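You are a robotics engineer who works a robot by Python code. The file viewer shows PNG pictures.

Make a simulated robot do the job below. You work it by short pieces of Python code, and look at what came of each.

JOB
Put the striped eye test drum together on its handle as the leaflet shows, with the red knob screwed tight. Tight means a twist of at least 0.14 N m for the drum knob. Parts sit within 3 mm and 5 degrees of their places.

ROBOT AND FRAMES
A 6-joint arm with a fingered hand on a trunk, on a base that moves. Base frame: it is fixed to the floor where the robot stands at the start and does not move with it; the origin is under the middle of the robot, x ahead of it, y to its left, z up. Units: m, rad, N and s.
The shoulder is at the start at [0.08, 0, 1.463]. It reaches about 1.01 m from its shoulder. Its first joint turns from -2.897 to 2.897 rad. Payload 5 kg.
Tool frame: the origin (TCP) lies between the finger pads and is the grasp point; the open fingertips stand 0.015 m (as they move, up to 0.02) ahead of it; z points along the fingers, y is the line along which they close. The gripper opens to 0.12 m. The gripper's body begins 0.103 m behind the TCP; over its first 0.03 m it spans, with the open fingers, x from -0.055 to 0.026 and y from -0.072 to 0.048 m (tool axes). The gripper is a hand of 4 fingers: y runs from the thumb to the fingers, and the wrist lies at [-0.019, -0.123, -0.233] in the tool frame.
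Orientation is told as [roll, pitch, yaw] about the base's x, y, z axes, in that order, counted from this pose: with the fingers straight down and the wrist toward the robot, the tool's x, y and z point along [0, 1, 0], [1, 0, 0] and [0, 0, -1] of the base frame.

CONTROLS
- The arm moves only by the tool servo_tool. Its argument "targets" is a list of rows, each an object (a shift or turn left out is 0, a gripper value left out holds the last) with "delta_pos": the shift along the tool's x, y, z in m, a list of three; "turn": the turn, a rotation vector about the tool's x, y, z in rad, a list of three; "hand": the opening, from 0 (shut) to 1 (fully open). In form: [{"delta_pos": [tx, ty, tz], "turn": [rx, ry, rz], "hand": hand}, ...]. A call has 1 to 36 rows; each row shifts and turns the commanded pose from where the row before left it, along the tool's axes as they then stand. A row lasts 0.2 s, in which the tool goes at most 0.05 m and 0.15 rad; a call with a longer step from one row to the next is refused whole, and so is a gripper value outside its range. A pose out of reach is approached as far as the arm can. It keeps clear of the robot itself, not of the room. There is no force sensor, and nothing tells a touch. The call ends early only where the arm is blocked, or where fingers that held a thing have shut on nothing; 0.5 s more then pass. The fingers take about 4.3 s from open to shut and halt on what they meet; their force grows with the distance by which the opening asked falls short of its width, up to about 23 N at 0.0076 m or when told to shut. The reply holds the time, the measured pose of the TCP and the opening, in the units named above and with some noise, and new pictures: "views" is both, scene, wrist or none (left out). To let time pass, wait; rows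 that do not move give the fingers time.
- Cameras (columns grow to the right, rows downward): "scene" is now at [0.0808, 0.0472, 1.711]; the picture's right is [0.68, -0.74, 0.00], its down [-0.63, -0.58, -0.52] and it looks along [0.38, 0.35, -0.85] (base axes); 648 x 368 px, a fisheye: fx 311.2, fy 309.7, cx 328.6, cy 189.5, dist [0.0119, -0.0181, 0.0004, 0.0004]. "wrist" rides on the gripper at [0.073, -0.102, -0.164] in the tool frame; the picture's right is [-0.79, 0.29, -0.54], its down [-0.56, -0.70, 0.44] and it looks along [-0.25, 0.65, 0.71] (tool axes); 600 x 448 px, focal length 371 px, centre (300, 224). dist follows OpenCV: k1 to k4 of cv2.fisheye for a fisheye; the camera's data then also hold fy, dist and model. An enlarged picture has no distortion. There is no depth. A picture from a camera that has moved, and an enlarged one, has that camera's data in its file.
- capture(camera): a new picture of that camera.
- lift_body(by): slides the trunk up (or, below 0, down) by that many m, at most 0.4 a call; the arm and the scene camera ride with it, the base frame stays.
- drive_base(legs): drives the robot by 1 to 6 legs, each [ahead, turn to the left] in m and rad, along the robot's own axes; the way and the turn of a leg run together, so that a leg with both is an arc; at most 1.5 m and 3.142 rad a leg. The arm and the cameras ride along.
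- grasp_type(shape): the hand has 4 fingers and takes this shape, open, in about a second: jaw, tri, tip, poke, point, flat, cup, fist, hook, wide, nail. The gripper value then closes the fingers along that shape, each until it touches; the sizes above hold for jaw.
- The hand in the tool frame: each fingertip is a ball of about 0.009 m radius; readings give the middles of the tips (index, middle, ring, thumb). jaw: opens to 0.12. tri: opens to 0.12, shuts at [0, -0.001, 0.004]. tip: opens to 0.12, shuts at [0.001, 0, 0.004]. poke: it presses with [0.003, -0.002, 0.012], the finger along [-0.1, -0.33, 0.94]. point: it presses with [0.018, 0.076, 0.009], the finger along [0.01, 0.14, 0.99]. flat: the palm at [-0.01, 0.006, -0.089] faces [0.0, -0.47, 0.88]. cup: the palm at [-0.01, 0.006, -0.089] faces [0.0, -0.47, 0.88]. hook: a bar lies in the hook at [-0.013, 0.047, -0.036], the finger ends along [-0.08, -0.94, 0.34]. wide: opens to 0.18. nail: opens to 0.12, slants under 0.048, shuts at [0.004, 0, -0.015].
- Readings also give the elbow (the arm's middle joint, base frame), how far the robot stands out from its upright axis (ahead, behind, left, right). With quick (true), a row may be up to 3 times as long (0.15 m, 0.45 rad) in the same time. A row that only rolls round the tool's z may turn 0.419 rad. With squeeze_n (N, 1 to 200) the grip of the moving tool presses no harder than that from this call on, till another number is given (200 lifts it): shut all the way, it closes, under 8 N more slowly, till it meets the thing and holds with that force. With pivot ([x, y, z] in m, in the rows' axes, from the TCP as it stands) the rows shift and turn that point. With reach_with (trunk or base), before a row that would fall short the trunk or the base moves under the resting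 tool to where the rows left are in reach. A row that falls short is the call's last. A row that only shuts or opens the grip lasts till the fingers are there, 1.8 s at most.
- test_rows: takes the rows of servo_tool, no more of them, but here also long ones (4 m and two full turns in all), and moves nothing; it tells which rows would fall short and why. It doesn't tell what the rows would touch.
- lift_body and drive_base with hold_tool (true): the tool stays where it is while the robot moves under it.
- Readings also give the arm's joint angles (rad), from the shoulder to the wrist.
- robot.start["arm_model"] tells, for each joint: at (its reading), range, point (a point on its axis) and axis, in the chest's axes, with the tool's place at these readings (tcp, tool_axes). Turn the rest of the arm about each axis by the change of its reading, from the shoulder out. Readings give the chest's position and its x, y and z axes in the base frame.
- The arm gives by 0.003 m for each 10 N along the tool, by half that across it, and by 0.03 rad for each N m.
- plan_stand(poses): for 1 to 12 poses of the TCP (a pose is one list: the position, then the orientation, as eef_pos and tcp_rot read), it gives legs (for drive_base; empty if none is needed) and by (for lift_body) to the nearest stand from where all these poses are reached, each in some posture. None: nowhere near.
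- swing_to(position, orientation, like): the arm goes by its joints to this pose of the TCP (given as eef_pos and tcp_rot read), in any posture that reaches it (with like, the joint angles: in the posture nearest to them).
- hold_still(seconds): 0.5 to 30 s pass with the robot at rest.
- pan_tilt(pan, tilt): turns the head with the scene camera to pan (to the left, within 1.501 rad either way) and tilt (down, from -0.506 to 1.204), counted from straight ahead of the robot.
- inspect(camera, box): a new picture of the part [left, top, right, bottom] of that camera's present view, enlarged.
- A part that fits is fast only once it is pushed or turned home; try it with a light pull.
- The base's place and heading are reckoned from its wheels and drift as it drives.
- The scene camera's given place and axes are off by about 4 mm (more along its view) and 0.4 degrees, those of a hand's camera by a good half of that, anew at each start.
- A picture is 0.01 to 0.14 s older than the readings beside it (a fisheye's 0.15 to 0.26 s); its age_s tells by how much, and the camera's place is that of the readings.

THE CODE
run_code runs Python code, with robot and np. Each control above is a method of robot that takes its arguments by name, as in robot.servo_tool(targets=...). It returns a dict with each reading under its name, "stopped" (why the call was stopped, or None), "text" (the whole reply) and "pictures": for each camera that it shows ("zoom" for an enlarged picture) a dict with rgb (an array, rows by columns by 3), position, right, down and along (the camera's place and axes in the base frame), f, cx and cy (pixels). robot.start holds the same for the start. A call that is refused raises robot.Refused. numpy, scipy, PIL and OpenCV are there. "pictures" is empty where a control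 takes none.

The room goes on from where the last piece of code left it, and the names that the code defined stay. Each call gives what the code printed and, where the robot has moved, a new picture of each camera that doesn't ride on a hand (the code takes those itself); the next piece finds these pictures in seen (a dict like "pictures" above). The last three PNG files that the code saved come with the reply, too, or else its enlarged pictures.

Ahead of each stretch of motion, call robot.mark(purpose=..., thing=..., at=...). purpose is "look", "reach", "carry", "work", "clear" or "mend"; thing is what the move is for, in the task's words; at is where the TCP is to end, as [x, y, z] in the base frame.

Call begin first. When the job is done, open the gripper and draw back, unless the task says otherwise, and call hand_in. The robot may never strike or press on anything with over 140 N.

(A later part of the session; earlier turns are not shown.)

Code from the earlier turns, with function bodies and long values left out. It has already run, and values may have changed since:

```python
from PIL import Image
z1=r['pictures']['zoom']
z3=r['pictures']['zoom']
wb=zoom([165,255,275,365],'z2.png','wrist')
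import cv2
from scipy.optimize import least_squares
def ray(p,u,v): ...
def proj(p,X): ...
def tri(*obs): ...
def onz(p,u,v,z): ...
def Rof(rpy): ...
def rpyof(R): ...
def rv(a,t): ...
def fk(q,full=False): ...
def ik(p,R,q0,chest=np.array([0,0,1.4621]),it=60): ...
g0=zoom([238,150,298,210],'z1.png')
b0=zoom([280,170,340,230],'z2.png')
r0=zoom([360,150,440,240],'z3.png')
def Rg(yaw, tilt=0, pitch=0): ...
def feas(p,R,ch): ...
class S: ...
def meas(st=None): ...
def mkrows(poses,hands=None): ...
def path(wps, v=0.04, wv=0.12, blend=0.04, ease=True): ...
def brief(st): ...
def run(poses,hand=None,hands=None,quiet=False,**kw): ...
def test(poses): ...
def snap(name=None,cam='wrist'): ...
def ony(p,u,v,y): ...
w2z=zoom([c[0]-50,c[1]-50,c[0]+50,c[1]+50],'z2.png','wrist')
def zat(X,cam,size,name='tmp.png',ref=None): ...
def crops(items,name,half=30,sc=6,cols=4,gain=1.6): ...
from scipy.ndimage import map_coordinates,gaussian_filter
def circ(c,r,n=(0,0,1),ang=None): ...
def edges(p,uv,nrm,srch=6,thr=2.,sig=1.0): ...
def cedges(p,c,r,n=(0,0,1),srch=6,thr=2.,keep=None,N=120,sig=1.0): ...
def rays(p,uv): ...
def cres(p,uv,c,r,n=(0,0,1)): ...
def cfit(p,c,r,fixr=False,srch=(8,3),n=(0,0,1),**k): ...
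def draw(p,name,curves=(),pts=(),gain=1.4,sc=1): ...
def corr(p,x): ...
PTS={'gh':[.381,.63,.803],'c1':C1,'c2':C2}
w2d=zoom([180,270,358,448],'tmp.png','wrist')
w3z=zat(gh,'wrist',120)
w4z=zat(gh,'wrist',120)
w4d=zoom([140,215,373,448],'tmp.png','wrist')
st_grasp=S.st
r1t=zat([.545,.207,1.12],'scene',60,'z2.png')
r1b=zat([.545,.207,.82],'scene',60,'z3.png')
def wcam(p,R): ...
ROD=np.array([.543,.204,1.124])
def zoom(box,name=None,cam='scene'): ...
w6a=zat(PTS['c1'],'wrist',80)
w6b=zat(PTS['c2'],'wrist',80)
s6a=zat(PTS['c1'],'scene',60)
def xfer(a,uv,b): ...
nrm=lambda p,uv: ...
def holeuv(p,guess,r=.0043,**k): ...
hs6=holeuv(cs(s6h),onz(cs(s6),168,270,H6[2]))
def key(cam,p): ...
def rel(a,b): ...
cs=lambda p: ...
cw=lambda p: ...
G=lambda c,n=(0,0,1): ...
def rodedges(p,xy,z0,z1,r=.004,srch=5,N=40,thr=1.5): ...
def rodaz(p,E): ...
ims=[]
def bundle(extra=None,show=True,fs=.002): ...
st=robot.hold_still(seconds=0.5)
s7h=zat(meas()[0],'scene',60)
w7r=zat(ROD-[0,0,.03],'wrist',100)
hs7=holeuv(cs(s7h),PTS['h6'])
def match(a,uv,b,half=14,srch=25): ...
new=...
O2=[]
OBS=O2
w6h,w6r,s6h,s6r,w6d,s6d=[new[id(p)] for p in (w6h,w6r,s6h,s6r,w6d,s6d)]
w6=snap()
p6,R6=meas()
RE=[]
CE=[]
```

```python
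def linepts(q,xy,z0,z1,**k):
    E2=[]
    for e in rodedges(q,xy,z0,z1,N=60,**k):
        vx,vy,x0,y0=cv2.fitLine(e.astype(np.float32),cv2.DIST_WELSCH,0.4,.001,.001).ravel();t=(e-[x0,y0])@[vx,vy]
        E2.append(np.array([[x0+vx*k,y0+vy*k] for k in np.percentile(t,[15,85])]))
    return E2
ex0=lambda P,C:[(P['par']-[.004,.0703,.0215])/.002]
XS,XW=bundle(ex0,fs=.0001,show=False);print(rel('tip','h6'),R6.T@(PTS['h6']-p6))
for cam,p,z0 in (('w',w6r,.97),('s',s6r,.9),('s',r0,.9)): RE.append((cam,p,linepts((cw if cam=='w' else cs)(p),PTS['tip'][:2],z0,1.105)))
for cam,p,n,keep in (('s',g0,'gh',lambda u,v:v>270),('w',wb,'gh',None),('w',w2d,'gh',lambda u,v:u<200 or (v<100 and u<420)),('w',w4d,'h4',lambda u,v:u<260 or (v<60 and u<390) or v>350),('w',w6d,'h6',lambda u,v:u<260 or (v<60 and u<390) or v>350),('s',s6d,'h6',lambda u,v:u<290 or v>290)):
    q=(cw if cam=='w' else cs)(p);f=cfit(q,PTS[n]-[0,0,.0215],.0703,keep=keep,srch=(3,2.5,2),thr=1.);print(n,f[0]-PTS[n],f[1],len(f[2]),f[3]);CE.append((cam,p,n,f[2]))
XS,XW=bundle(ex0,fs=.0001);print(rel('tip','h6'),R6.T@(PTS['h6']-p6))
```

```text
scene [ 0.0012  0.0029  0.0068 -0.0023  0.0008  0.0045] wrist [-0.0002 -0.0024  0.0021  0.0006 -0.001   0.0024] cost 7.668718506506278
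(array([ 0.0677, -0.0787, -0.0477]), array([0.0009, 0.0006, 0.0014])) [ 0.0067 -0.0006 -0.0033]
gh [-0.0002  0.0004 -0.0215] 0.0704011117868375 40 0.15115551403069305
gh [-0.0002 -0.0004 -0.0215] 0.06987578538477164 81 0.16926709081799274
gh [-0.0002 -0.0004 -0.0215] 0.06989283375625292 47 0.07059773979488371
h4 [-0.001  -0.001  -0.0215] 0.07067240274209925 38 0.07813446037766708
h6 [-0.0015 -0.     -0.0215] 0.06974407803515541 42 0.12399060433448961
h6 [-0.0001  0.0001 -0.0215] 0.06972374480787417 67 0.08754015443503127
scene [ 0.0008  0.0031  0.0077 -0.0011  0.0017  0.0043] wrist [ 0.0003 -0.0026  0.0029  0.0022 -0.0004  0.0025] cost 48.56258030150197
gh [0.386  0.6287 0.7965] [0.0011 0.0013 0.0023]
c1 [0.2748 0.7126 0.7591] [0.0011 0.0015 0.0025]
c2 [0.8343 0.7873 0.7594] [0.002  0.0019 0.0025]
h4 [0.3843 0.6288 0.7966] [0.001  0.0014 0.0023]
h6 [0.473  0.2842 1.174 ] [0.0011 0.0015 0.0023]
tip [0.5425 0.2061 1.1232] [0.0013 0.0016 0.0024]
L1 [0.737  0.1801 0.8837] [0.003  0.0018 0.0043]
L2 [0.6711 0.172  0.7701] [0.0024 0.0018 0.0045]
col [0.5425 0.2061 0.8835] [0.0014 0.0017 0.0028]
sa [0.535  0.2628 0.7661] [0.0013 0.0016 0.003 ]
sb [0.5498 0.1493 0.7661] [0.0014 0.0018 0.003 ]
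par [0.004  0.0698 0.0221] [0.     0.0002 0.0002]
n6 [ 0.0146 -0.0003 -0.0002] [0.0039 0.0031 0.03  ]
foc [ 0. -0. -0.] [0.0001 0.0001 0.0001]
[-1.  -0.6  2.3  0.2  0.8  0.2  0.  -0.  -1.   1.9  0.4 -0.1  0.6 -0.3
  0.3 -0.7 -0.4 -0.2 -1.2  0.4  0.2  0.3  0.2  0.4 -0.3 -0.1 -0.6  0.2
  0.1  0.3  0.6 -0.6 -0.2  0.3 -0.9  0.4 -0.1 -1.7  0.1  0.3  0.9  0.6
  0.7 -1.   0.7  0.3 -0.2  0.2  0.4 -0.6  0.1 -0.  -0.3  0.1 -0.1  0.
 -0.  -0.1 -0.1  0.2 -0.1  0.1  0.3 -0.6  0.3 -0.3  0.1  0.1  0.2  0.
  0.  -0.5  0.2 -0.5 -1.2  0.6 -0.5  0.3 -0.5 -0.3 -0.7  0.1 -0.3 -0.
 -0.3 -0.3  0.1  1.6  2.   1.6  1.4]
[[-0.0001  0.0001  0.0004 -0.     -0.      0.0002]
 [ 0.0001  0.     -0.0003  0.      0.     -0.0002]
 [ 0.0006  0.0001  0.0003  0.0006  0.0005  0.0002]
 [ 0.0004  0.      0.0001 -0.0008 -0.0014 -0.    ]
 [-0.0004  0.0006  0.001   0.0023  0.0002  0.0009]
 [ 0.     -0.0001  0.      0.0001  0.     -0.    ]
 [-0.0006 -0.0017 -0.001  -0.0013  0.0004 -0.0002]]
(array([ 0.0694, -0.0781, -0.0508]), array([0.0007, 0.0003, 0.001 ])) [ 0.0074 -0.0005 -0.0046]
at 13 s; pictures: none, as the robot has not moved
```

```python
for nm,p,c,keep in (('g0',cs(g0),PTS['gh'],None),('wb',cw(wb),PTS['gh'],None),('w2z',cw(w2z),PTS['gh'],lambda u,v:v<252-(u-297)*.3),('w3z',cw(w3z),PTS['gh'],None),('w4z',cw(w4z),PTS['h4'],None),('w6h',cw(w6h),PTS['h6'],None),('w6d',cw(w6d),PTS['h6'],None),('s6h',cs(s6h),PTS['h6'],None),('s6d',cs(s6d),PTS['h6'],None)):
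    r_=cfit(p,c,.0044,srch=(4,3),keep=keep)[1];print(nm,round(r_*1000,3),'mm/px',round(1000*((c-p['position'])@p['along'])/p['f'],3))
ims=[]
for nm,p,c,keep,d in (('s6d',cs(s6d),PTS['h6'],lambda u,v:v>330,.0345),('w6d',cw(w6d),PTS['h6'],lambda u,v:v>150 and (u<200 or v>330),.0315),('g0',cs(g0),PTS['gh'],lambda u,v:v>330,.0345),('wb',cw(wb),PTS['gh'],lambda u,v:v>u-80,.0345)):
    f=cfit(p,c-[0,0,d],.0755,keep=keep,srch=(4,3,2),N=360);print(nm,f[0]-c,f[1],len(f[2]),f[3],np.mean(cres(p,f[2],c-[0,0,d],0)))
    ims.append(draw(p,None,pts=[f[2]],gain=1.8)[-548:,:600][:448])
Image.fromarray(np.vstack([np.hstack(ims[:2]),np.hstack(ims[2:4])])).save('z1.png')
```

```text
g0 4.31 mm/px 0.453
wb 4.145 mm/px 0.39
w2z 4.288 mm/px 0.15
w3z 4.277 mm/px 0.14
w4z 4.262 mm/px 0.139
w6h 4.264 mm/px 0.116
w6d 4.167 mm/px 0.27
s6h 4.307 mm/px 0.317
s6d 4.307 mm/px 0.317
s6d [-0.0002 -0.0001 -0.0345] 0.07474429675994115 132 0.07708806236660093 0.07490647735198182
w6d [ 0.001   0.0009 -0.0315] 0.07543054684567349 72 0.058157985038456705 0.07478647928997238
g0 [ 0.0003  0.0002 -0.0345] 0.07534909268869658 165 0.10441334958873061 0.07506317599469445
wb [ 0.0005  0.0002 -0.0345] 0.07507136628068127 103 0.009265665638115428 0.07483294925559852
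at 13 s; pictures: z1.png
```

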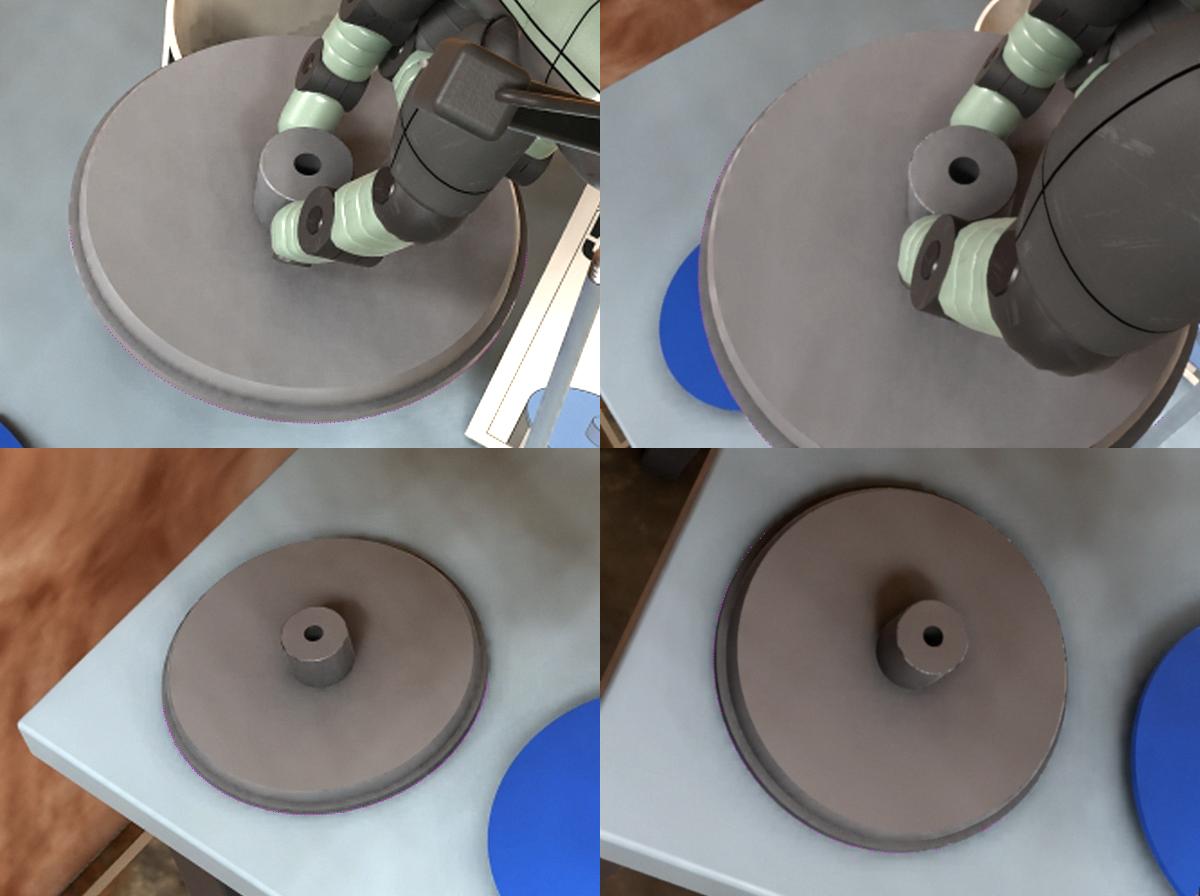

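```python
def go(d=None,R=None,v=.04,settle=2,**kw):
    ps=path([(S.p+(0 if d is None else np.array(d)),S.R if R is None else R)],v=v);ps+=[ps[-1]]*settle
    return run(ps,**kw)
ps=path([(S.p+[0.060,-0.068,-0.002],S.R),(S.p+[0.069,-0.0783,-0.009],S.R)],v=.03);ps+=[ps[-1]]*2
run(ps)
TIP=PTS['tip'].copy()
def check(n=1):
    pm,Rm=meas();H=pm+Rm@np.array([0.0074,-0.0005,-0.0046])
    sz=zat(TIP+[0,0,.02],'scene',70,'z1.png');wz=zat(pm,'wrist',100,'z2.png')
    hs=holeuv(cs(sz),H);hw=holeuv(corr(wz,XW),H)
    print('by reading',(H-TIP)*1000,'by scene',(hs[1][0]-TIP)*1000,hs[1][1],'wrist nrm',nrm(wz,hw[0]))
    return sz,wz
print(nrm(w6h,(273.79,225.38)))
sz,wz=check()
sa_=zat(PTS['c1'],'scene',60);m=match(s6a,(324.5,309),sa_,half=30);print((nrm(sa_,m[0])-nrm(s6a,(324.5,309)))*1000,m[1])
```

```text
t 14.4 stopped None pos [0.5465, 0.203, 1.1589] rot [0.526, 0.0, 0.629] w 0.0238 chest [0.0006, 0.0009, 1.5581]
 err [ 2.5 -1.7  0.9] mm [0.0019 0.0014 0.0007] q [-0.051, 0.281, 0.0, 1.934, 0.744, -1.759, -0.077]
 tips [[0.002, 0.02, 0.0048], [-0.0113, -0.003, -0.0695], [-0.0325, -0.0049, -0.078], [0.0011, -0.0221, 0.0033]]
[-0.0274  0.2149]
by reading [ 1.2086 -0.0521 43.3708] by scene [-1.1199 -0.7719 43.3708] 0.004289634867068018 wrist nrm [-0.0275  0.2149]
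[0.0787 0.0698] 0.9985496997833252
at 14 s; pictures: scene, z1.png, z2.png
```

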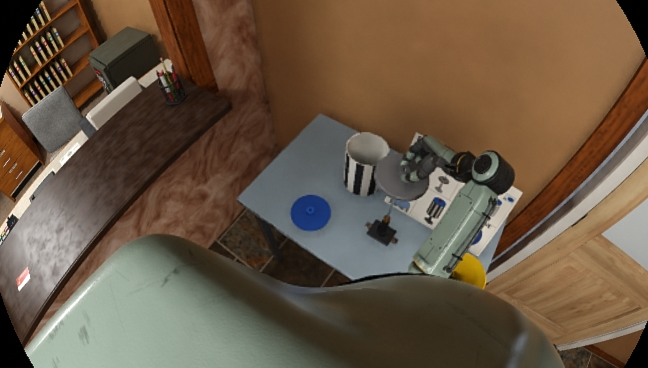

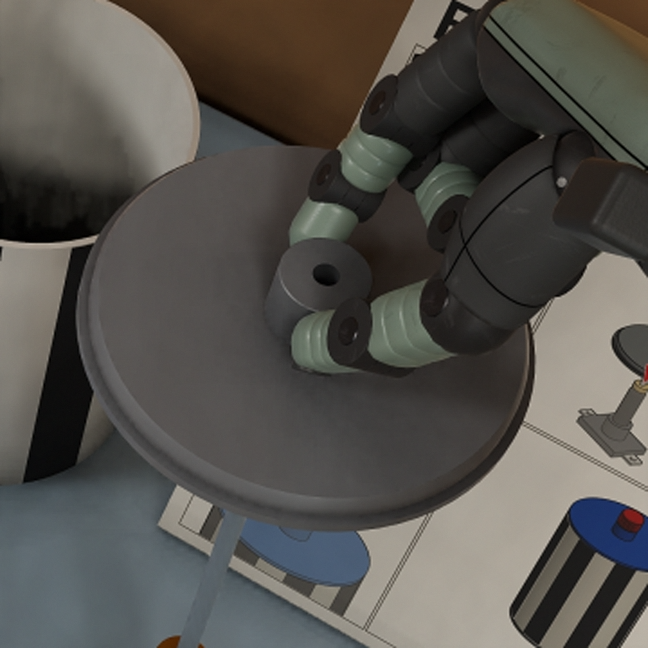

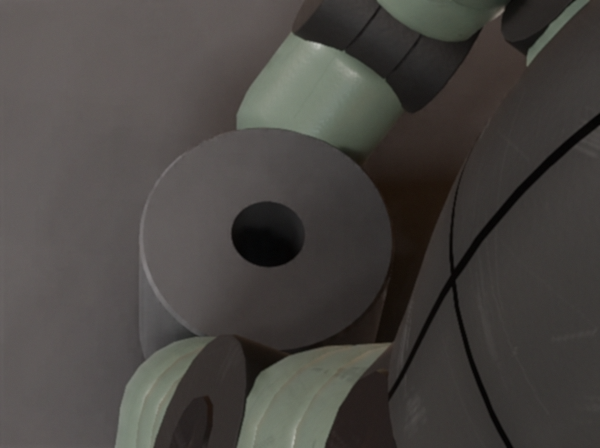

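```python
go([0.0003,0.0004,-0.011],v=.004)
sz,wz=check()
```

```text
t 15.9 stopped None pos [0.5453, 0.2028, 1.1453] rot [0.527, 0.002, 0.627] w 0.0238 chest [0.0005, 0.0001, 1.5571]
 err [ 1.  -2.3 -1.7] mm [ 0.0016  0.0036 -0.0013] q [-0.054, 0.269, 0.0, 1.915, 0.737, -1.737, -0.098]
 tips [[0.002, 0.02, 0.0048], [-0.0113, -0.003, -0.0695], [-0.0325, -0.0049, -0.078], [0.001, -0.0231, 0.0041]]
by reading [ 0.0316 -0.2437 29.7759] by scene [-0.2138  0.3481 29.7759] 0.004272640810608765 wrist nrm [-0.0278  0.2165]
at 16 s; pictures: scene, z1.png, z2.png
```

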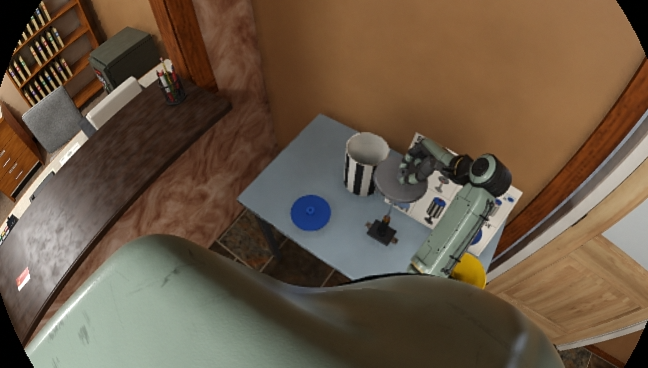

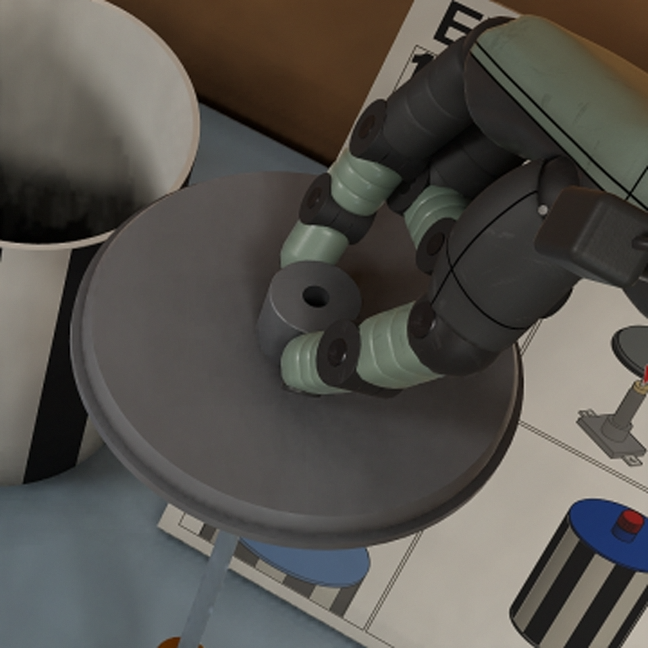

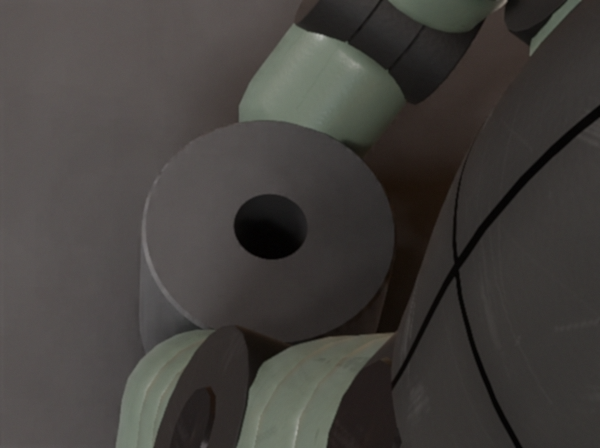

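```python
go([0,0,-0.065],v=.014)
sz,wz=check();snap('z3.png');
```

```text
t 17.8 stopped None pos [0.5441, 0.2046, 1.0812] rot [0.528, 0.002, 0.627] w 0.0236 chest [0.0005, 0.0002, 1.5571]
 err [-0.2 -0.5 -0.8] mm [ 0.0024  0.0042 -0.0013] q [-0.054, 0.202, 0.0, 1.798, 0.724, -1.6, -0.218]
 tips [[0.0005, 0.0183, 0.0053], [-0.0113, -0.003, -0.0695], [-0.0325, -0.0049, -0.078], [0.001, -0.0231, 0.0041]]
by reading [ -1.1638   1.5501 -34.32  ] by scene [ -1.6678  -0.731  -34.32  ] 0.003886252486289574 wrist nrm [-0.043   0.2072]
at 18 s; pictures: scene, z1.png, z2.png, z3.png
```

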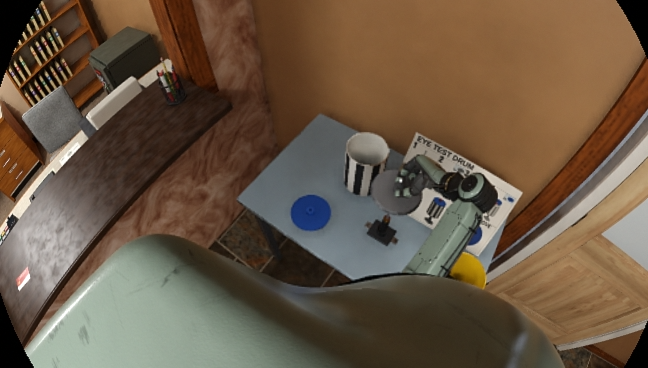

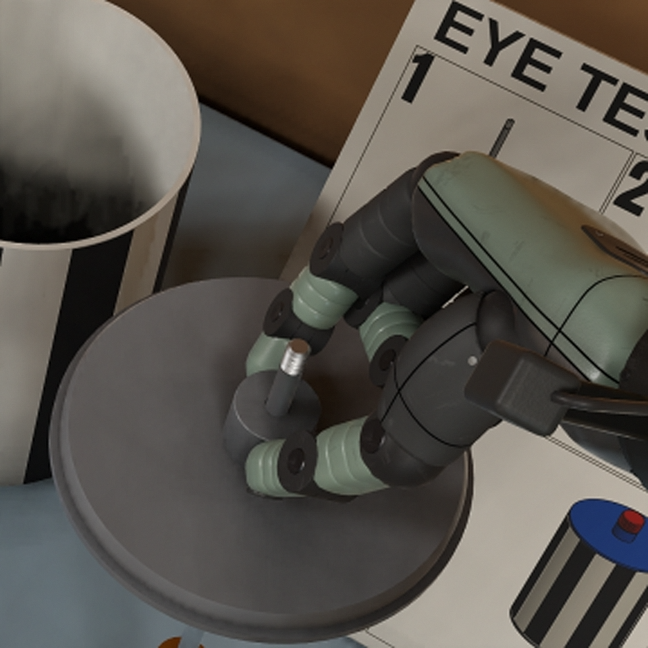

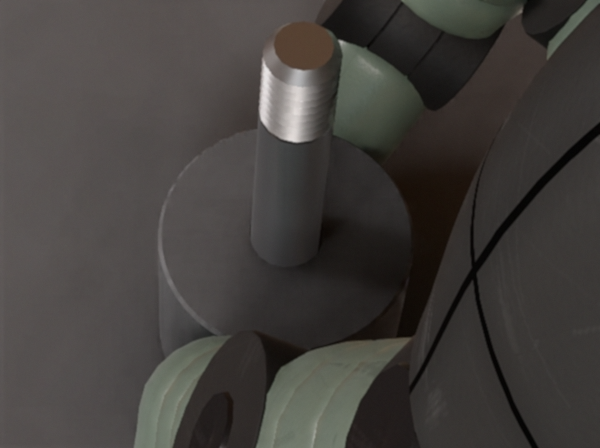

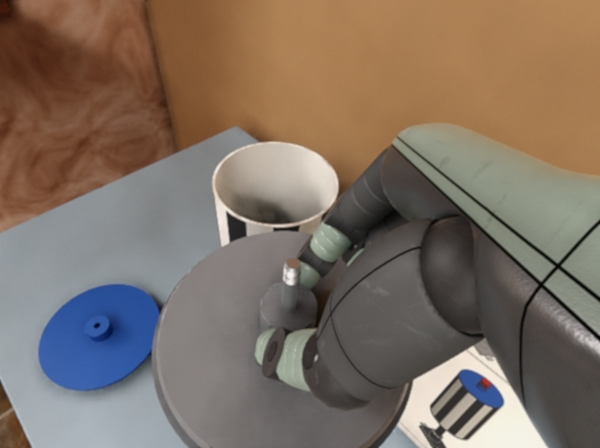

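```python
w8t=zat(TIP,'wrist',80);w8b=zoom([30,275,165,400],None,'wrist');w8d=zoom([205,130,345,250],None,'wrist');w8c=zat(PTS['c2'],'wrist',80);w8bh=zoom([58,285,138,365],None,'wrist')
robot.mark(purpose='carry',thing='grey disc',at=(S.p+[0,0,-0.171]).tolist())
ps=path([(S.p+[0,0,-0.160],S.R)],v=.024);e=ps[-1]
ps+=[(e[0]+[0,0,-d],e[1]) for d in (.005,.0085,.0105,.0105,.0105)]
run(ps)
pm,Rm=meas();sz=zat(pm,'scene',70,'z1.png');wz=zat(pm,'wrist',100,'z2.png');w9=snap('z3.png')
H=np.array([TIP[0],TIP[1],PTS['col'][2]+.0355]);G=lambda c,n=(0,0,1):[circ(c-np.array(n)*d,r,n) for d,r in ((0,.0147),(.02,.015),(.0215,.070),(.0345,.075))]
draw(cs(sz),'z1.png',G(H),sc=2);
```

```text
t 20.7 stopped None pos [0.5454, 0.2049, 0.9137] rot [0.528, 0.0, 0.626] w 0.0242 chest [-0.0007, -0.0012, 1.5588]
 err [ 1.1 -0.2  2.2] mm [ 0.0036  0.0026 -0.0023] q [-0.054, 0.175, 0.0, 1.337, 0.778, -1.239, -0.555]
 tips [[0.001, 0.0183, 0.0044], [-0.0113, -0.003, -0.0695], [-0.0325, -0.0049, -0.078], [0.0012, -0.0225, 0.0025]]
at 21 s; pictures: scene, z2.png, z3.png, z1.png
```

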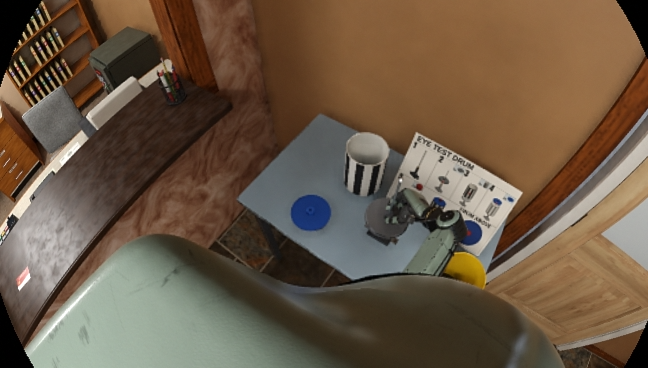

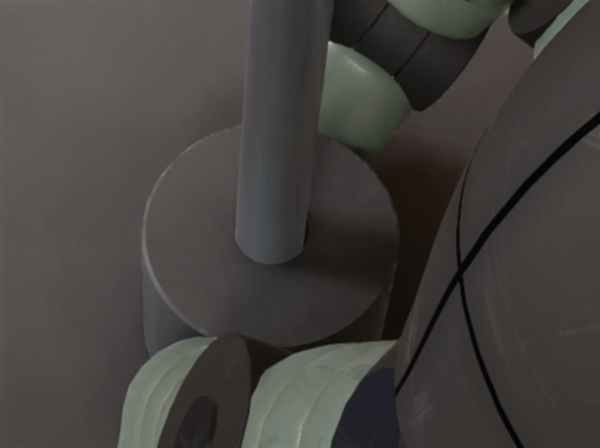

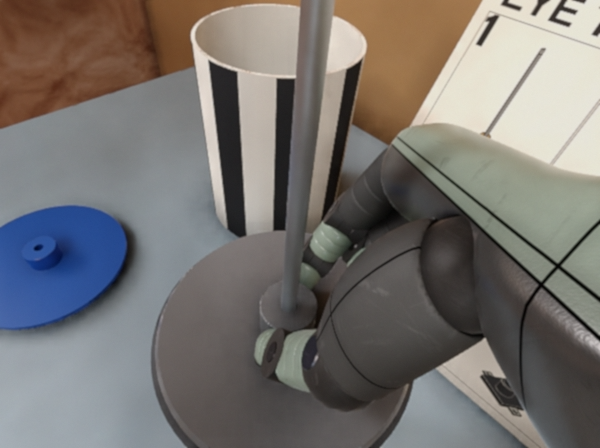

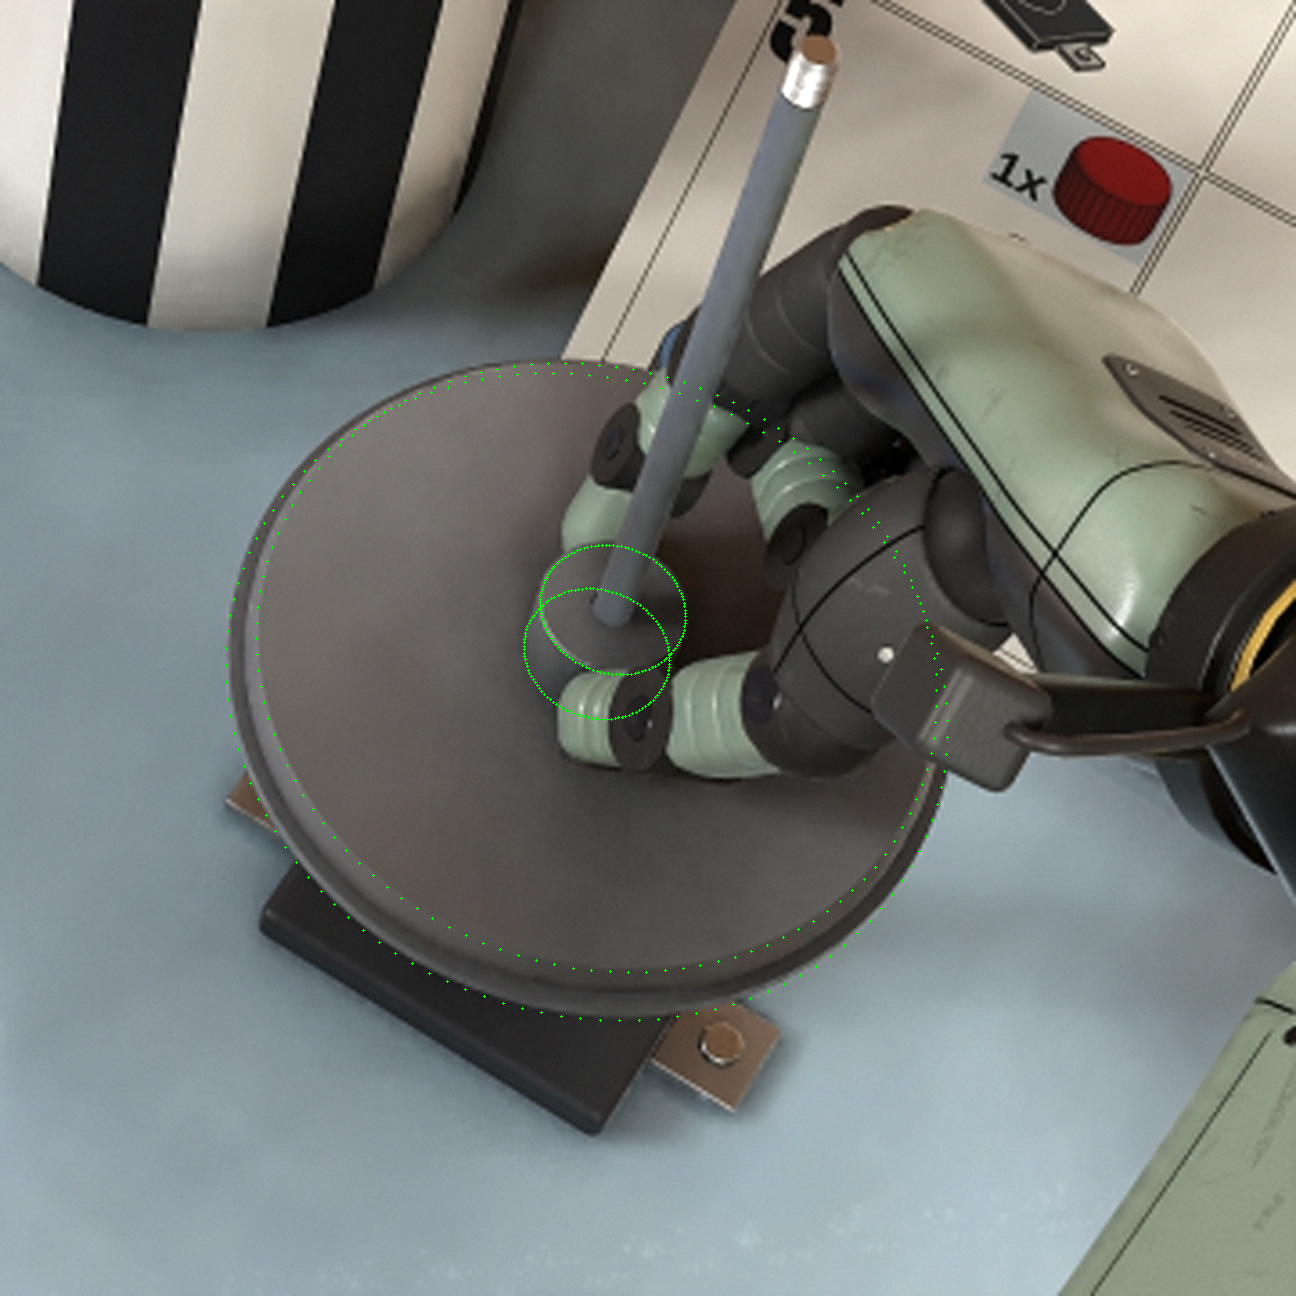

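```python
w9bh=zoom([0,210,80,290],None,'wrist');w9d=zoom([180,0,380,150],None,'wrist')
s9b=zat([.424,.448,.79],'scene',60);s9d=zat([.675,.402,.87],'scene',75);s9=sz;w9h=wz
B=tri((cs(b0),319,301),(corr(w9,XW),38.5,247))[0];print(B)
for cam,p in (('s',b0),('s',s9b),('w',w8bh),('w',w9bh)):
    q=(cs if cam=='s' else cw)(p);f=cfit(q,B,.0043,srch=(12,6,3));print(f[0],f[1],len(f[2]),f[3]);OBS.append((cam,p,'bh',proj(q,f[0])[0],.2))
PTS['bh']=B
f=cfit(cw(w8t),TIP,.003,srch=(12,6,3));print(f[0],f[1],len(f[2]),f[3]);tuv=proj(cw(w8t),f[0])[0]
crops([(w8t,tuv),(w8c,proj(cw(w8c),PTS['c2'])[0])],'z1.png',half=55,sc=4,cols=2)
for z in (.95,.955,.96,.965):
    print(z,[ (f[0][:2],round(f[1],4)) for f in [cfit(q,onz(q,*uv,z),.075,srch=(10,5,3)) for q,uv in ((cs(s9d),proj(cs(s9d),onz(cs(z3),230,149,.96))[0]),(cw(w8d),xfer(dict(w8d,f=370.9,cx=300,cy=224),(275.5,181),w8d)))]])
```

```text
[0.427  0.4528 0.7912]
[0.4264 0.4519 0.7912] 0.004285307425144688 115 0.00286391483125684
[0.4272 0.452  0.7912] 0.004299421257957946 87 0.01003630136947294
[0.4289 0.4523 0.7912] 0.004256872047026256 111 0.0030846852481928103
[0.4273 0.4527 0.7912] 0.004301460267367829 114 0.0024363609003618704
[0.5429 0.2058 1.1232] 0.0029993212529296834 109 0.021521535864657375
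0.95 [(array([0.6834, 0.4094]), np.float64(0.0762)), (array([0.6849, 0.4161]), np.float64(0.0766))]
0.955 [(array([0.6798, 0.4073]), np.float64(0.0758)), (array([0.6805, 0.4098]), np.float64(0.0769))]
0.96 [(array([0.6763, 0.4052]), np.float64(0.0753)), (array([0.6772, 0.4053]), np.float64(0.0756))]
0.965 [(array([0.6728, 0.403 ]), np.float64(0.0749)), (array([0.6738, 0.4007]), np.float64(0.0744))]
at 21 s; pictures: z1.png
```

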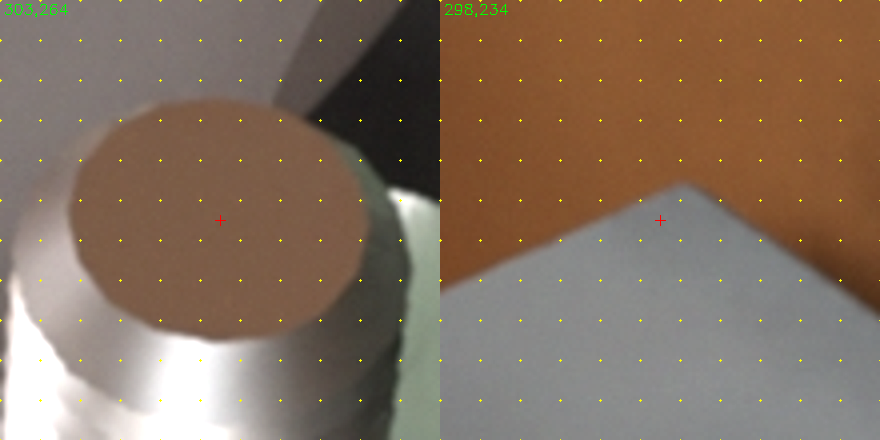

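```python
OBS+=[('w',w8t,'tip',tuv,.1),('w',w8c,'c2',(303.5,232),.6)]
XS,XW=bundle(ex0,fs=.0001,show=False);TIP=PTS['tip'].copy();print(TIP,PTS['col'],PTS['bh'])
u_=PTS['L1']-PTS['L2'];u_/=np.linalg.norm(u_);h_=np.array([-np.sin(.132),np.cos(.132),0]);nL=np.cross(u_,h_)
def onL(p,u,v):
    o,d=ray(p,u,v);return o+d*((PTS['L1']-o)@nL)/(d@nL)
LB,LT=onL(cs(r1t),171,491),onL(cs(z3),454,66);RB,RT=onL(cs(z1),365,560),onL(cs(z1),556,336);print(LB,LT,RB,RT)
go([0,0,-.002],settle=0,quiet=True)
robot.mark(purpose='clear',thing='grey disc',at=[.555,.19,1.18])
run([(S.p,S.R)],hand=0.42)
RD=Rg(-35,50)
ps=path([(S.p+[.008,-.012,.03],S.R),([.556,.190,1.19],S.R),([.65,.37,1.17],Rg(-25,45)),([.676,.405,1.06],RD)],v=.045,wv=.14,blend=.04)
test(ps)
```

```text
scene [ 0.0007  0.0031  0.0085 -0.001   0.0015  0.0039] wrist [ 0.0001 -0.0027  0.003   0.0018 -0.0008  0.0014] cost 51.260820763218824
[0.5422 0.2064 1.1232] [0.5422 0.2064 0.8839] [0.4271 0.4527 0.7901]
[0.6533 0.2804 0.7648] [0.8034 0.3002 1.0249] [ 0.7107 -0.1362  0.7683] [ 0.8583 -0.1181  1.0239]
t 22.8 stopped None pos [0.5453, 0.2028, 0.9127] rot [0.526, 0.002, 0.626] w 0.0481 chest [-0.0006, -0.0003, 1.5583]
 err [ 1.  -2.3  3.2] mm [ 0.0008  0.003  -0.0023] q [-0.052, 0.176, 0.0, 1.332, 0.778, -1.236, -0.559]
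 tips [[0.0006, 0.0313, 0.0043], [-0.0121, -0.0034, -0.058], [-0.0332, -0.0081, -0.0681], [0.0024, -0.0299, 0.003]]
19 every row is in reach
fingertips at the last pose, as now bent (base frame): [[0.704, 0.389, 1.058], [0.644, 0.364, 1.088], [0.628, 0.349, 1.078], [0.654, 0.424, 1.06]]
at 23 s; pictures: scene
```

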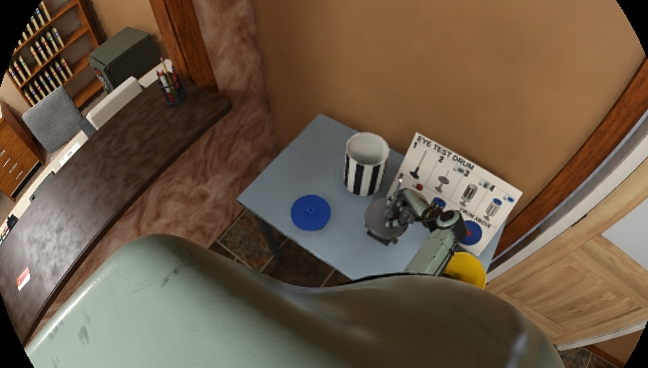

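```python
def seg(a,b,r,n=8): return [np.r_[np.array(a)+(np.array(b)-np.array(a))*t,r] for t in np.linspace(0,1,n)]
def handsph(tips):
    s=[]
    for x in (.01,-.016,-.042): s+=seg((x,-.045,-.13),(x,.033,-.097),.019)
    s+=seg((-.019,-.06,-.152),(-.019,-.123,-.233),.045)+seg((.075,-.11,-.172),(0,-.1,-.2),.022)
    for x,t in zip((.008,-.014,-.036),tips[:3]):
        mid=(x,max(t[1]+.003,.055),-.05);s+=seg((x,.033,-.097),mid,.012,5)+seg(mid,t,.011,6)
    t=tips[3];mid=(.005,min(t[1],-.045),-.05);s+=seg((.012,-.03,-.11),mid,.016,5)+seg(mid,t,.011,6)
    return np.array(s)
def dcyl(P,c,r,z0,z1):
    a=np.hypot(P[:,0]-c[0],P[:,1]-c[1])-r;b=np.maximum(z0-P[:,2],P[:,2]-z1)
    return np.where((a<0)&(b<0),np.maximum(a,b),np.hypot(np.maximum(a,0),np.maximum(b,0)))-P[:,3]
def dleaf(P):
    e1=RB-LB;e2=LT-LB;Q=P[:,:3]-LB;s=np.clip(Q@e1/(e1@e1),0,1);t=np.clip(Q@e2/(e2@e2),0,1)
    return np.linalg.norm(Q-np.outer(s,e1)-np.outer(t,e2),axis=1)-P[:,3]
CYL={'rod':(TIP,.004,.88,1.124),'grey':(TIP,.075,.88,.9),'sleeve':((.676,.405),.075,.76,.961),'yellow':((.512,-.104),.075,.76,.961)}
def clear(poses,tips=None,show=True):
    hs=handsph(tips or S.st['fingertips']);q=np.array(S.st['joint angles']);ch=np.array(S.st['chest position']);out={};mm=9
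    for p,R in poses:
        q,ok,mar=ik(p,R,q,ch);mm=min(mm,mar if ok else -9);pts=fk(q,True)[2]+ch
        P=np.vstack([np.c_[hs[:,:3]@R.T+p,hs[:,3]],seg(pts[2],pts[4],.052,12),[np.r_[pts[4],.066]]])
        d={k:dcyl(P,*v).min() for k,v in CYL.items()};d['leaf']=dleaf(P).min();d['table']=(P[:,2]-P[:,3]).min()-.761
        for k in d: out[k]=round(float(min(out.get(k,9),d[k])),3)
    if show: print(out,'joint margin',round(mm,3))
    return out,mm
clear(ps)
WT=[[.008,.099,-.018],[-.014,.099,-.018],[-.036,.099,-.022],[0,-.099,-.02]]
for yaw in (-20,-30,-40,-50): print(yaw,end=' ');clear([(np.array([.676,.405,.94])+Rg(yaw,50)@[.005,0,.012],Rg(yaw,50))],WT)
```

```text
{'rod': 0.015, 'grey': 0.009, 'sleeve': 0.086, 'yellow': 0.096, 'leaf': 0.112, 'table': 0.148} joint margin 0.23
-20 {'rod': 0.014, 'grey': 0.079, 'sleeve': 0.002, 'yellow': 0.252, 'leaf': 0.018, 'table': 0.151} joint margin 0.905
-30 {'rod': 0.052, 'grey': 0.08, 'sleeve': 0.002, 'yellow': 0.277, 'leaf': 0.01, 'table': 0.151} joint margin 0.886
-40 {'rod': 0.09, 'grey': 0.08, 'sleeve': 0.002, 'yellow': 0.302, 'leaf': 0.015, 'table': 0.151} joint margin 0.587
-50 {'rod': 0.121, 'grey': 0.077, 'sleeve': 0.002, 'yellow': 0.332, 'leaf': 0.019, 'table': 0.151} joint margin 0.35
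at 23 s; pictures: none, as the robot has not moved
```

```python
RD=Rg(-45,50)
pD=np.array([.676,.405,.94])+RD@[.005,0,.012]
ps=path([(S.p+[.008,-.012,.03],S.R),([.556,.190,1.19],S.R),([.65,.37,1.17],Rg(-30,45)),([pD[0],pD[1],1.04],RD)],v=.045,wv=.14,blend=.04)
clear(ps)
robot.mark(purpose='reach',thing='striped drum sleeve',at=pD.tolist())
run(ps,hands=[.42]*7+[1.0]*(len(ps)-7),squeeze_n=200)
st=robot.grasp_type(shape='wide');S.st=st;brief(st)
w10=snap('z1.png');s10=zat([.64,.38,1.0],'scene',120,'z2.png');s10g=zat(PTS['col']+[0,0,.03],'scene',60)
H=np.array([TIP[0],TIP[1],PTS['col'][2]+.0355]);draw(cs(s10g),'z3.png',G(H),sc=2);
```

```text
{'rod': 0.015, 'grey': 0.009, 'sleeve': 0.066, 'yellow': 0.096, 'leaf': 0.109, 'table': 0.148} joint margin 0.229
t 23.6 stopped stopped in row 2: the held thing left the tool; the commanded pose is now the measured one pos [0.5511, 0.195, 0.9379] rot [0.526, 0.0, 0.626] w 0.0506 chest [-0.0003, -0.0004, 1.5583]
 err [-133.6727 -218.7727 -102.1   ] mm [-0.3757  0.03    1.3962] q [-0.033, 0.176, 0.0, 1.407, 0.764, -1.304, -0.518]
 tips [[-0.0005, 0.0351, 0.0052], [-0.0114, -0.0036, -0.057], [-0.0335, -0.0082, -0.065], [-0.0001, -0.0376, 0.0043]]
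clock: 23.6
eef_pos: [0.5511, 0.195, 0.9379]
tcp_rot: [0.526, 0.0, 0.626]
gripper_width: 0.0506
shape: tip
fingertips: [[-0.0005, 0.0351, 0.0052], [-0.0114, -0.0036, -0.057], [-0.0335, -0.0082, -0.065], [-0.0001, -0.0376, 0.0043]]
joint angles: [-0.033, 0.176, 0.0, 1.407, 0.764, -1.304, -0.518]
elbow: [0.1906, 0.0054, 1.1663]
joints allow a turn about the tool's z of: [2.793, -1.047]
trunk travel left (down, up): [-0.837, 0.003]
robot x, y, heading: [0.0012, 0.0015, 0.002]
stands out: [0.643, 0.296, 0.338, 0.338]
chest position: [-0.0003, -0.0004, 1.5583]
chest axes: [[1.0, 0.0, 0.0002], [-0.0001, 1.0, 0.0004], [-0.0002, -0.0004, 1.0]]
head pan, tilt: [0.745, 1.019]
stopped in row 2: the held thing left the tool; the commanded pose is now the measured one
t 24.5 stopped None pos [0.5516, 0.1955, 0.9378] rot [0.525, 0.0, 0.629] w 0.1732 chest [0.0004, 0.0015, 1.5582]
 err [ 0.5  0.5 -0.1] mm [-0.0008 -0.0006  0.003 ] q [-0.033, 0.178, 0.0, 1.405, 0.766, -1.306, -0.518]
 tips [[0.008, 0.0969, -0.0179], [-0.0154, 0.096, -0.0167], [-0.0363, 0.0922, -0.0188], [-0.0004, -0.0991, -0.0168]]
at 25 s; pictures: scene, z1.png, z2.png, z3.png
```

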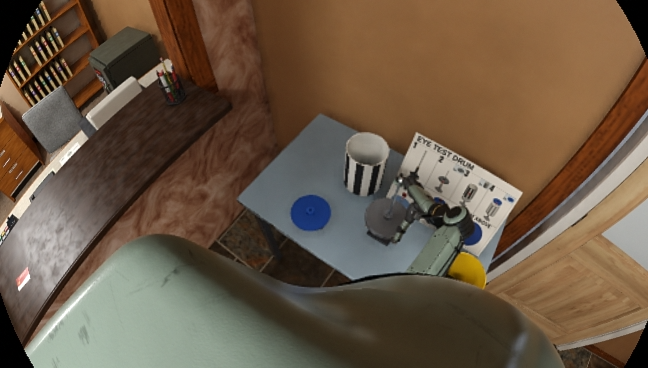

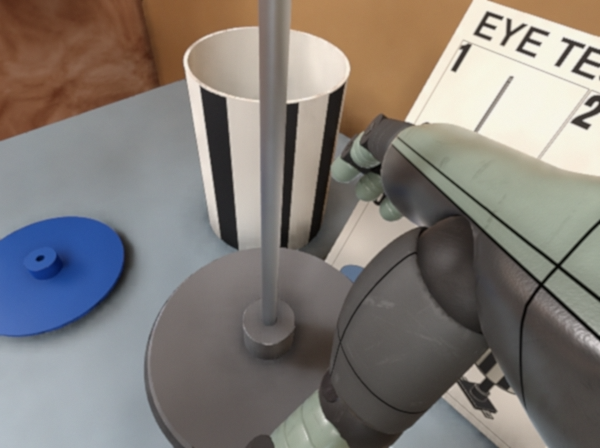

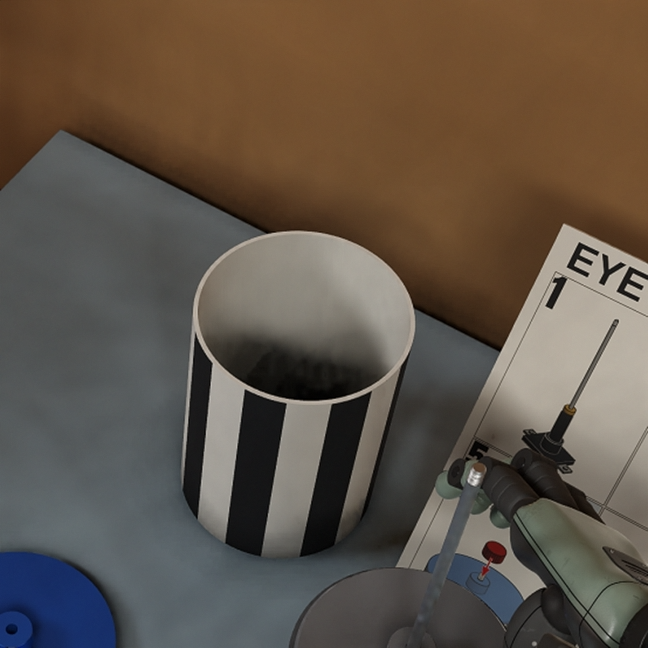

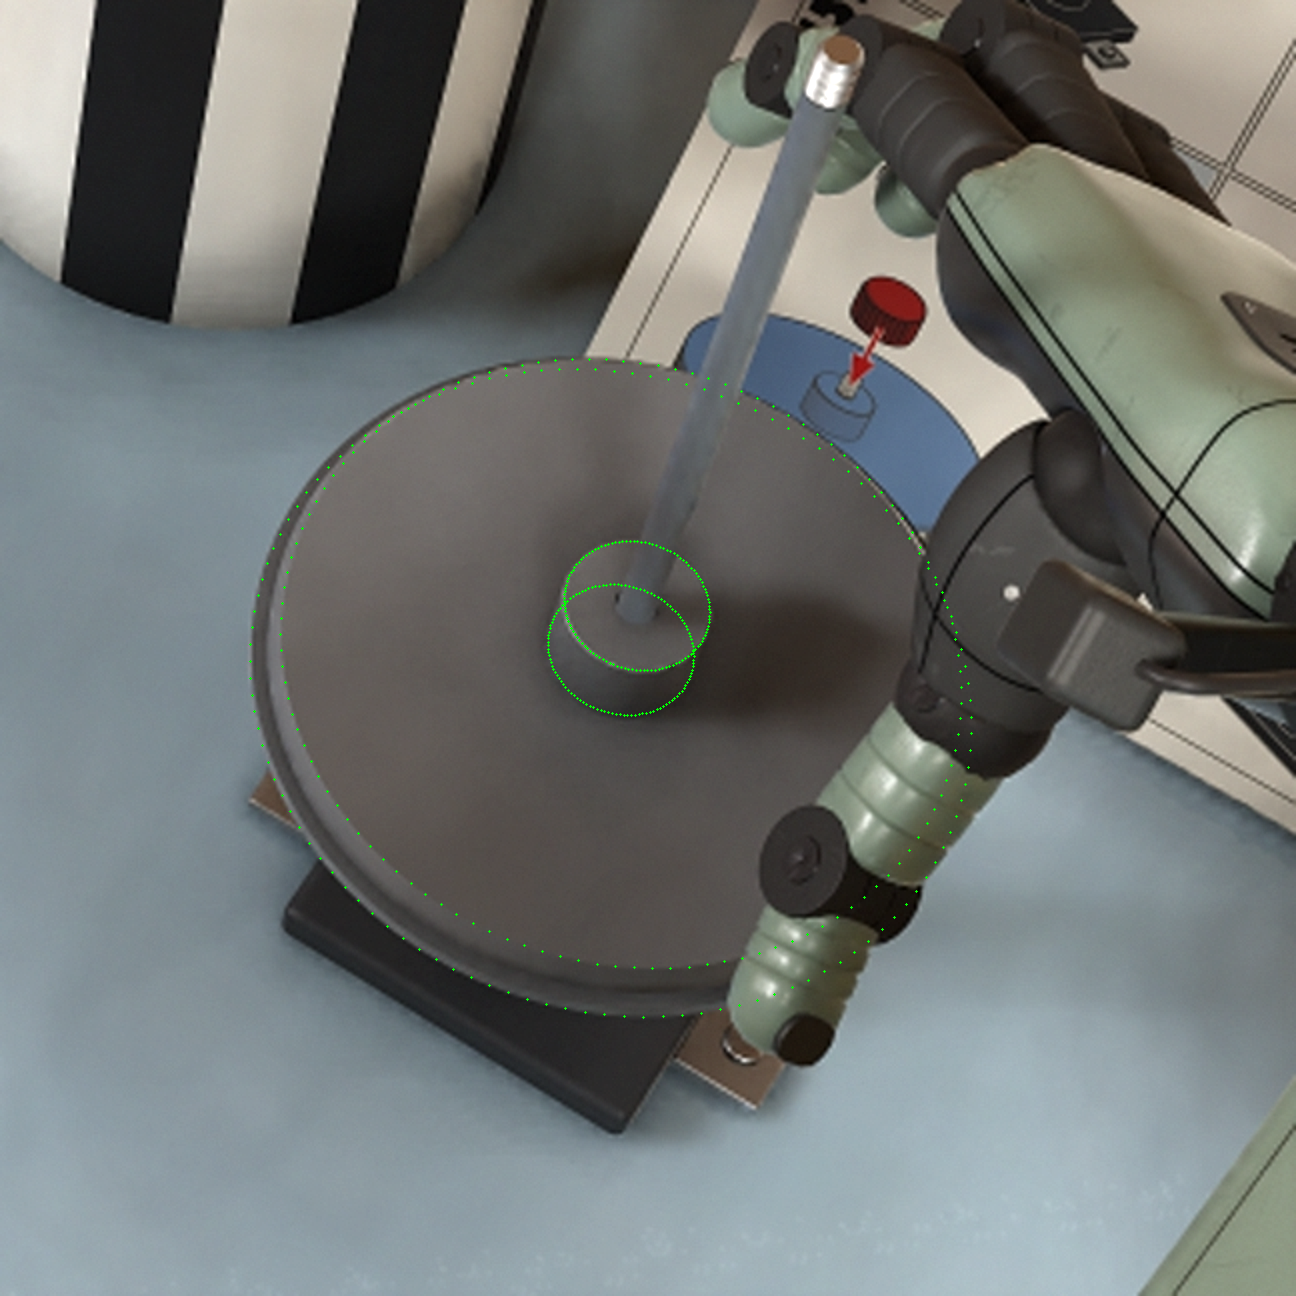

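```python
_run=run
def run(poses,**kw):
    st=_run(poses,**kw)
    if st['stopped']: raise RuntimeError('stopped: '+st['stopped'])
    return st
def ontx(p,u,v,x):
    pm,Rm=meas(p['st']);o,d=ray(p,u,v);o=Rm.T@(o-pm);d=Rm.T@d;return o+d*(x-o[0])/d[0]
for n,q,x in [('thumb tip',(778,1005),0),('IP',(803,860),.014),('MCP',(925,697),.018),('idx tip',(750,103),.008),('DIP',(770,62),.018)]: print(n,ontx(cs(s10g),q[0]/2,q[1]/2,x))
pD=np.array([.676,.405,.937])+RD@[.008,0,.007]
ps=path([([.556,.190,1.19],S.R),([.65,.37,1.17],Rg(-30,45)),([pD[0],pD[1],1.02],RD)],v=.045,wv=.14,blend=.04);ps+=[ps[-1]]
clear(ps)
run(ps)
w10=snap('z1.png');s10=zat([.64,.38,1.0],'scene',120,'z2.png')
```

```text
thumb tip [ 0.     -0.0987 -0.0149]
IP [ 0.014  -0.0813 -0.0381]
MCP [ 0.018  -0.063  -0.0754]
idx tip [ 0.008   0.0987 -0.0172]
DIP [ 0.018   0.0954 -0.0349]
{'rod': 0.038, 'grey': 0.05, 'sleeve': 0.037, 'yellow': 0.12, 'leaf': 0.053, 'table': 0.179} joint margin 0.231
t 29.2 stopped None pos [0.6819, 0.4139, 1.0186] rot [0.873, -0.001, -0.784] w 0.18 chest [0.0002, 0.0013, 1.5582]
 err [-1.5279  1.4721 -1.4   ] mm [-0.0005 -0.0009  0.0014] q [-0.764, 0.38, 0.0, 1.185, -0.857, -0.894, 2.18]
 tips [[0.0084, 0.0978, -0.0197], [-0.0147, 0.099, -0.0181], [-0.0356, 0.0999, -0.0227], [0.0002, -0.1011, -0.0198]]
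at 29 s; pictures: scene, z1.png, z2.png
```

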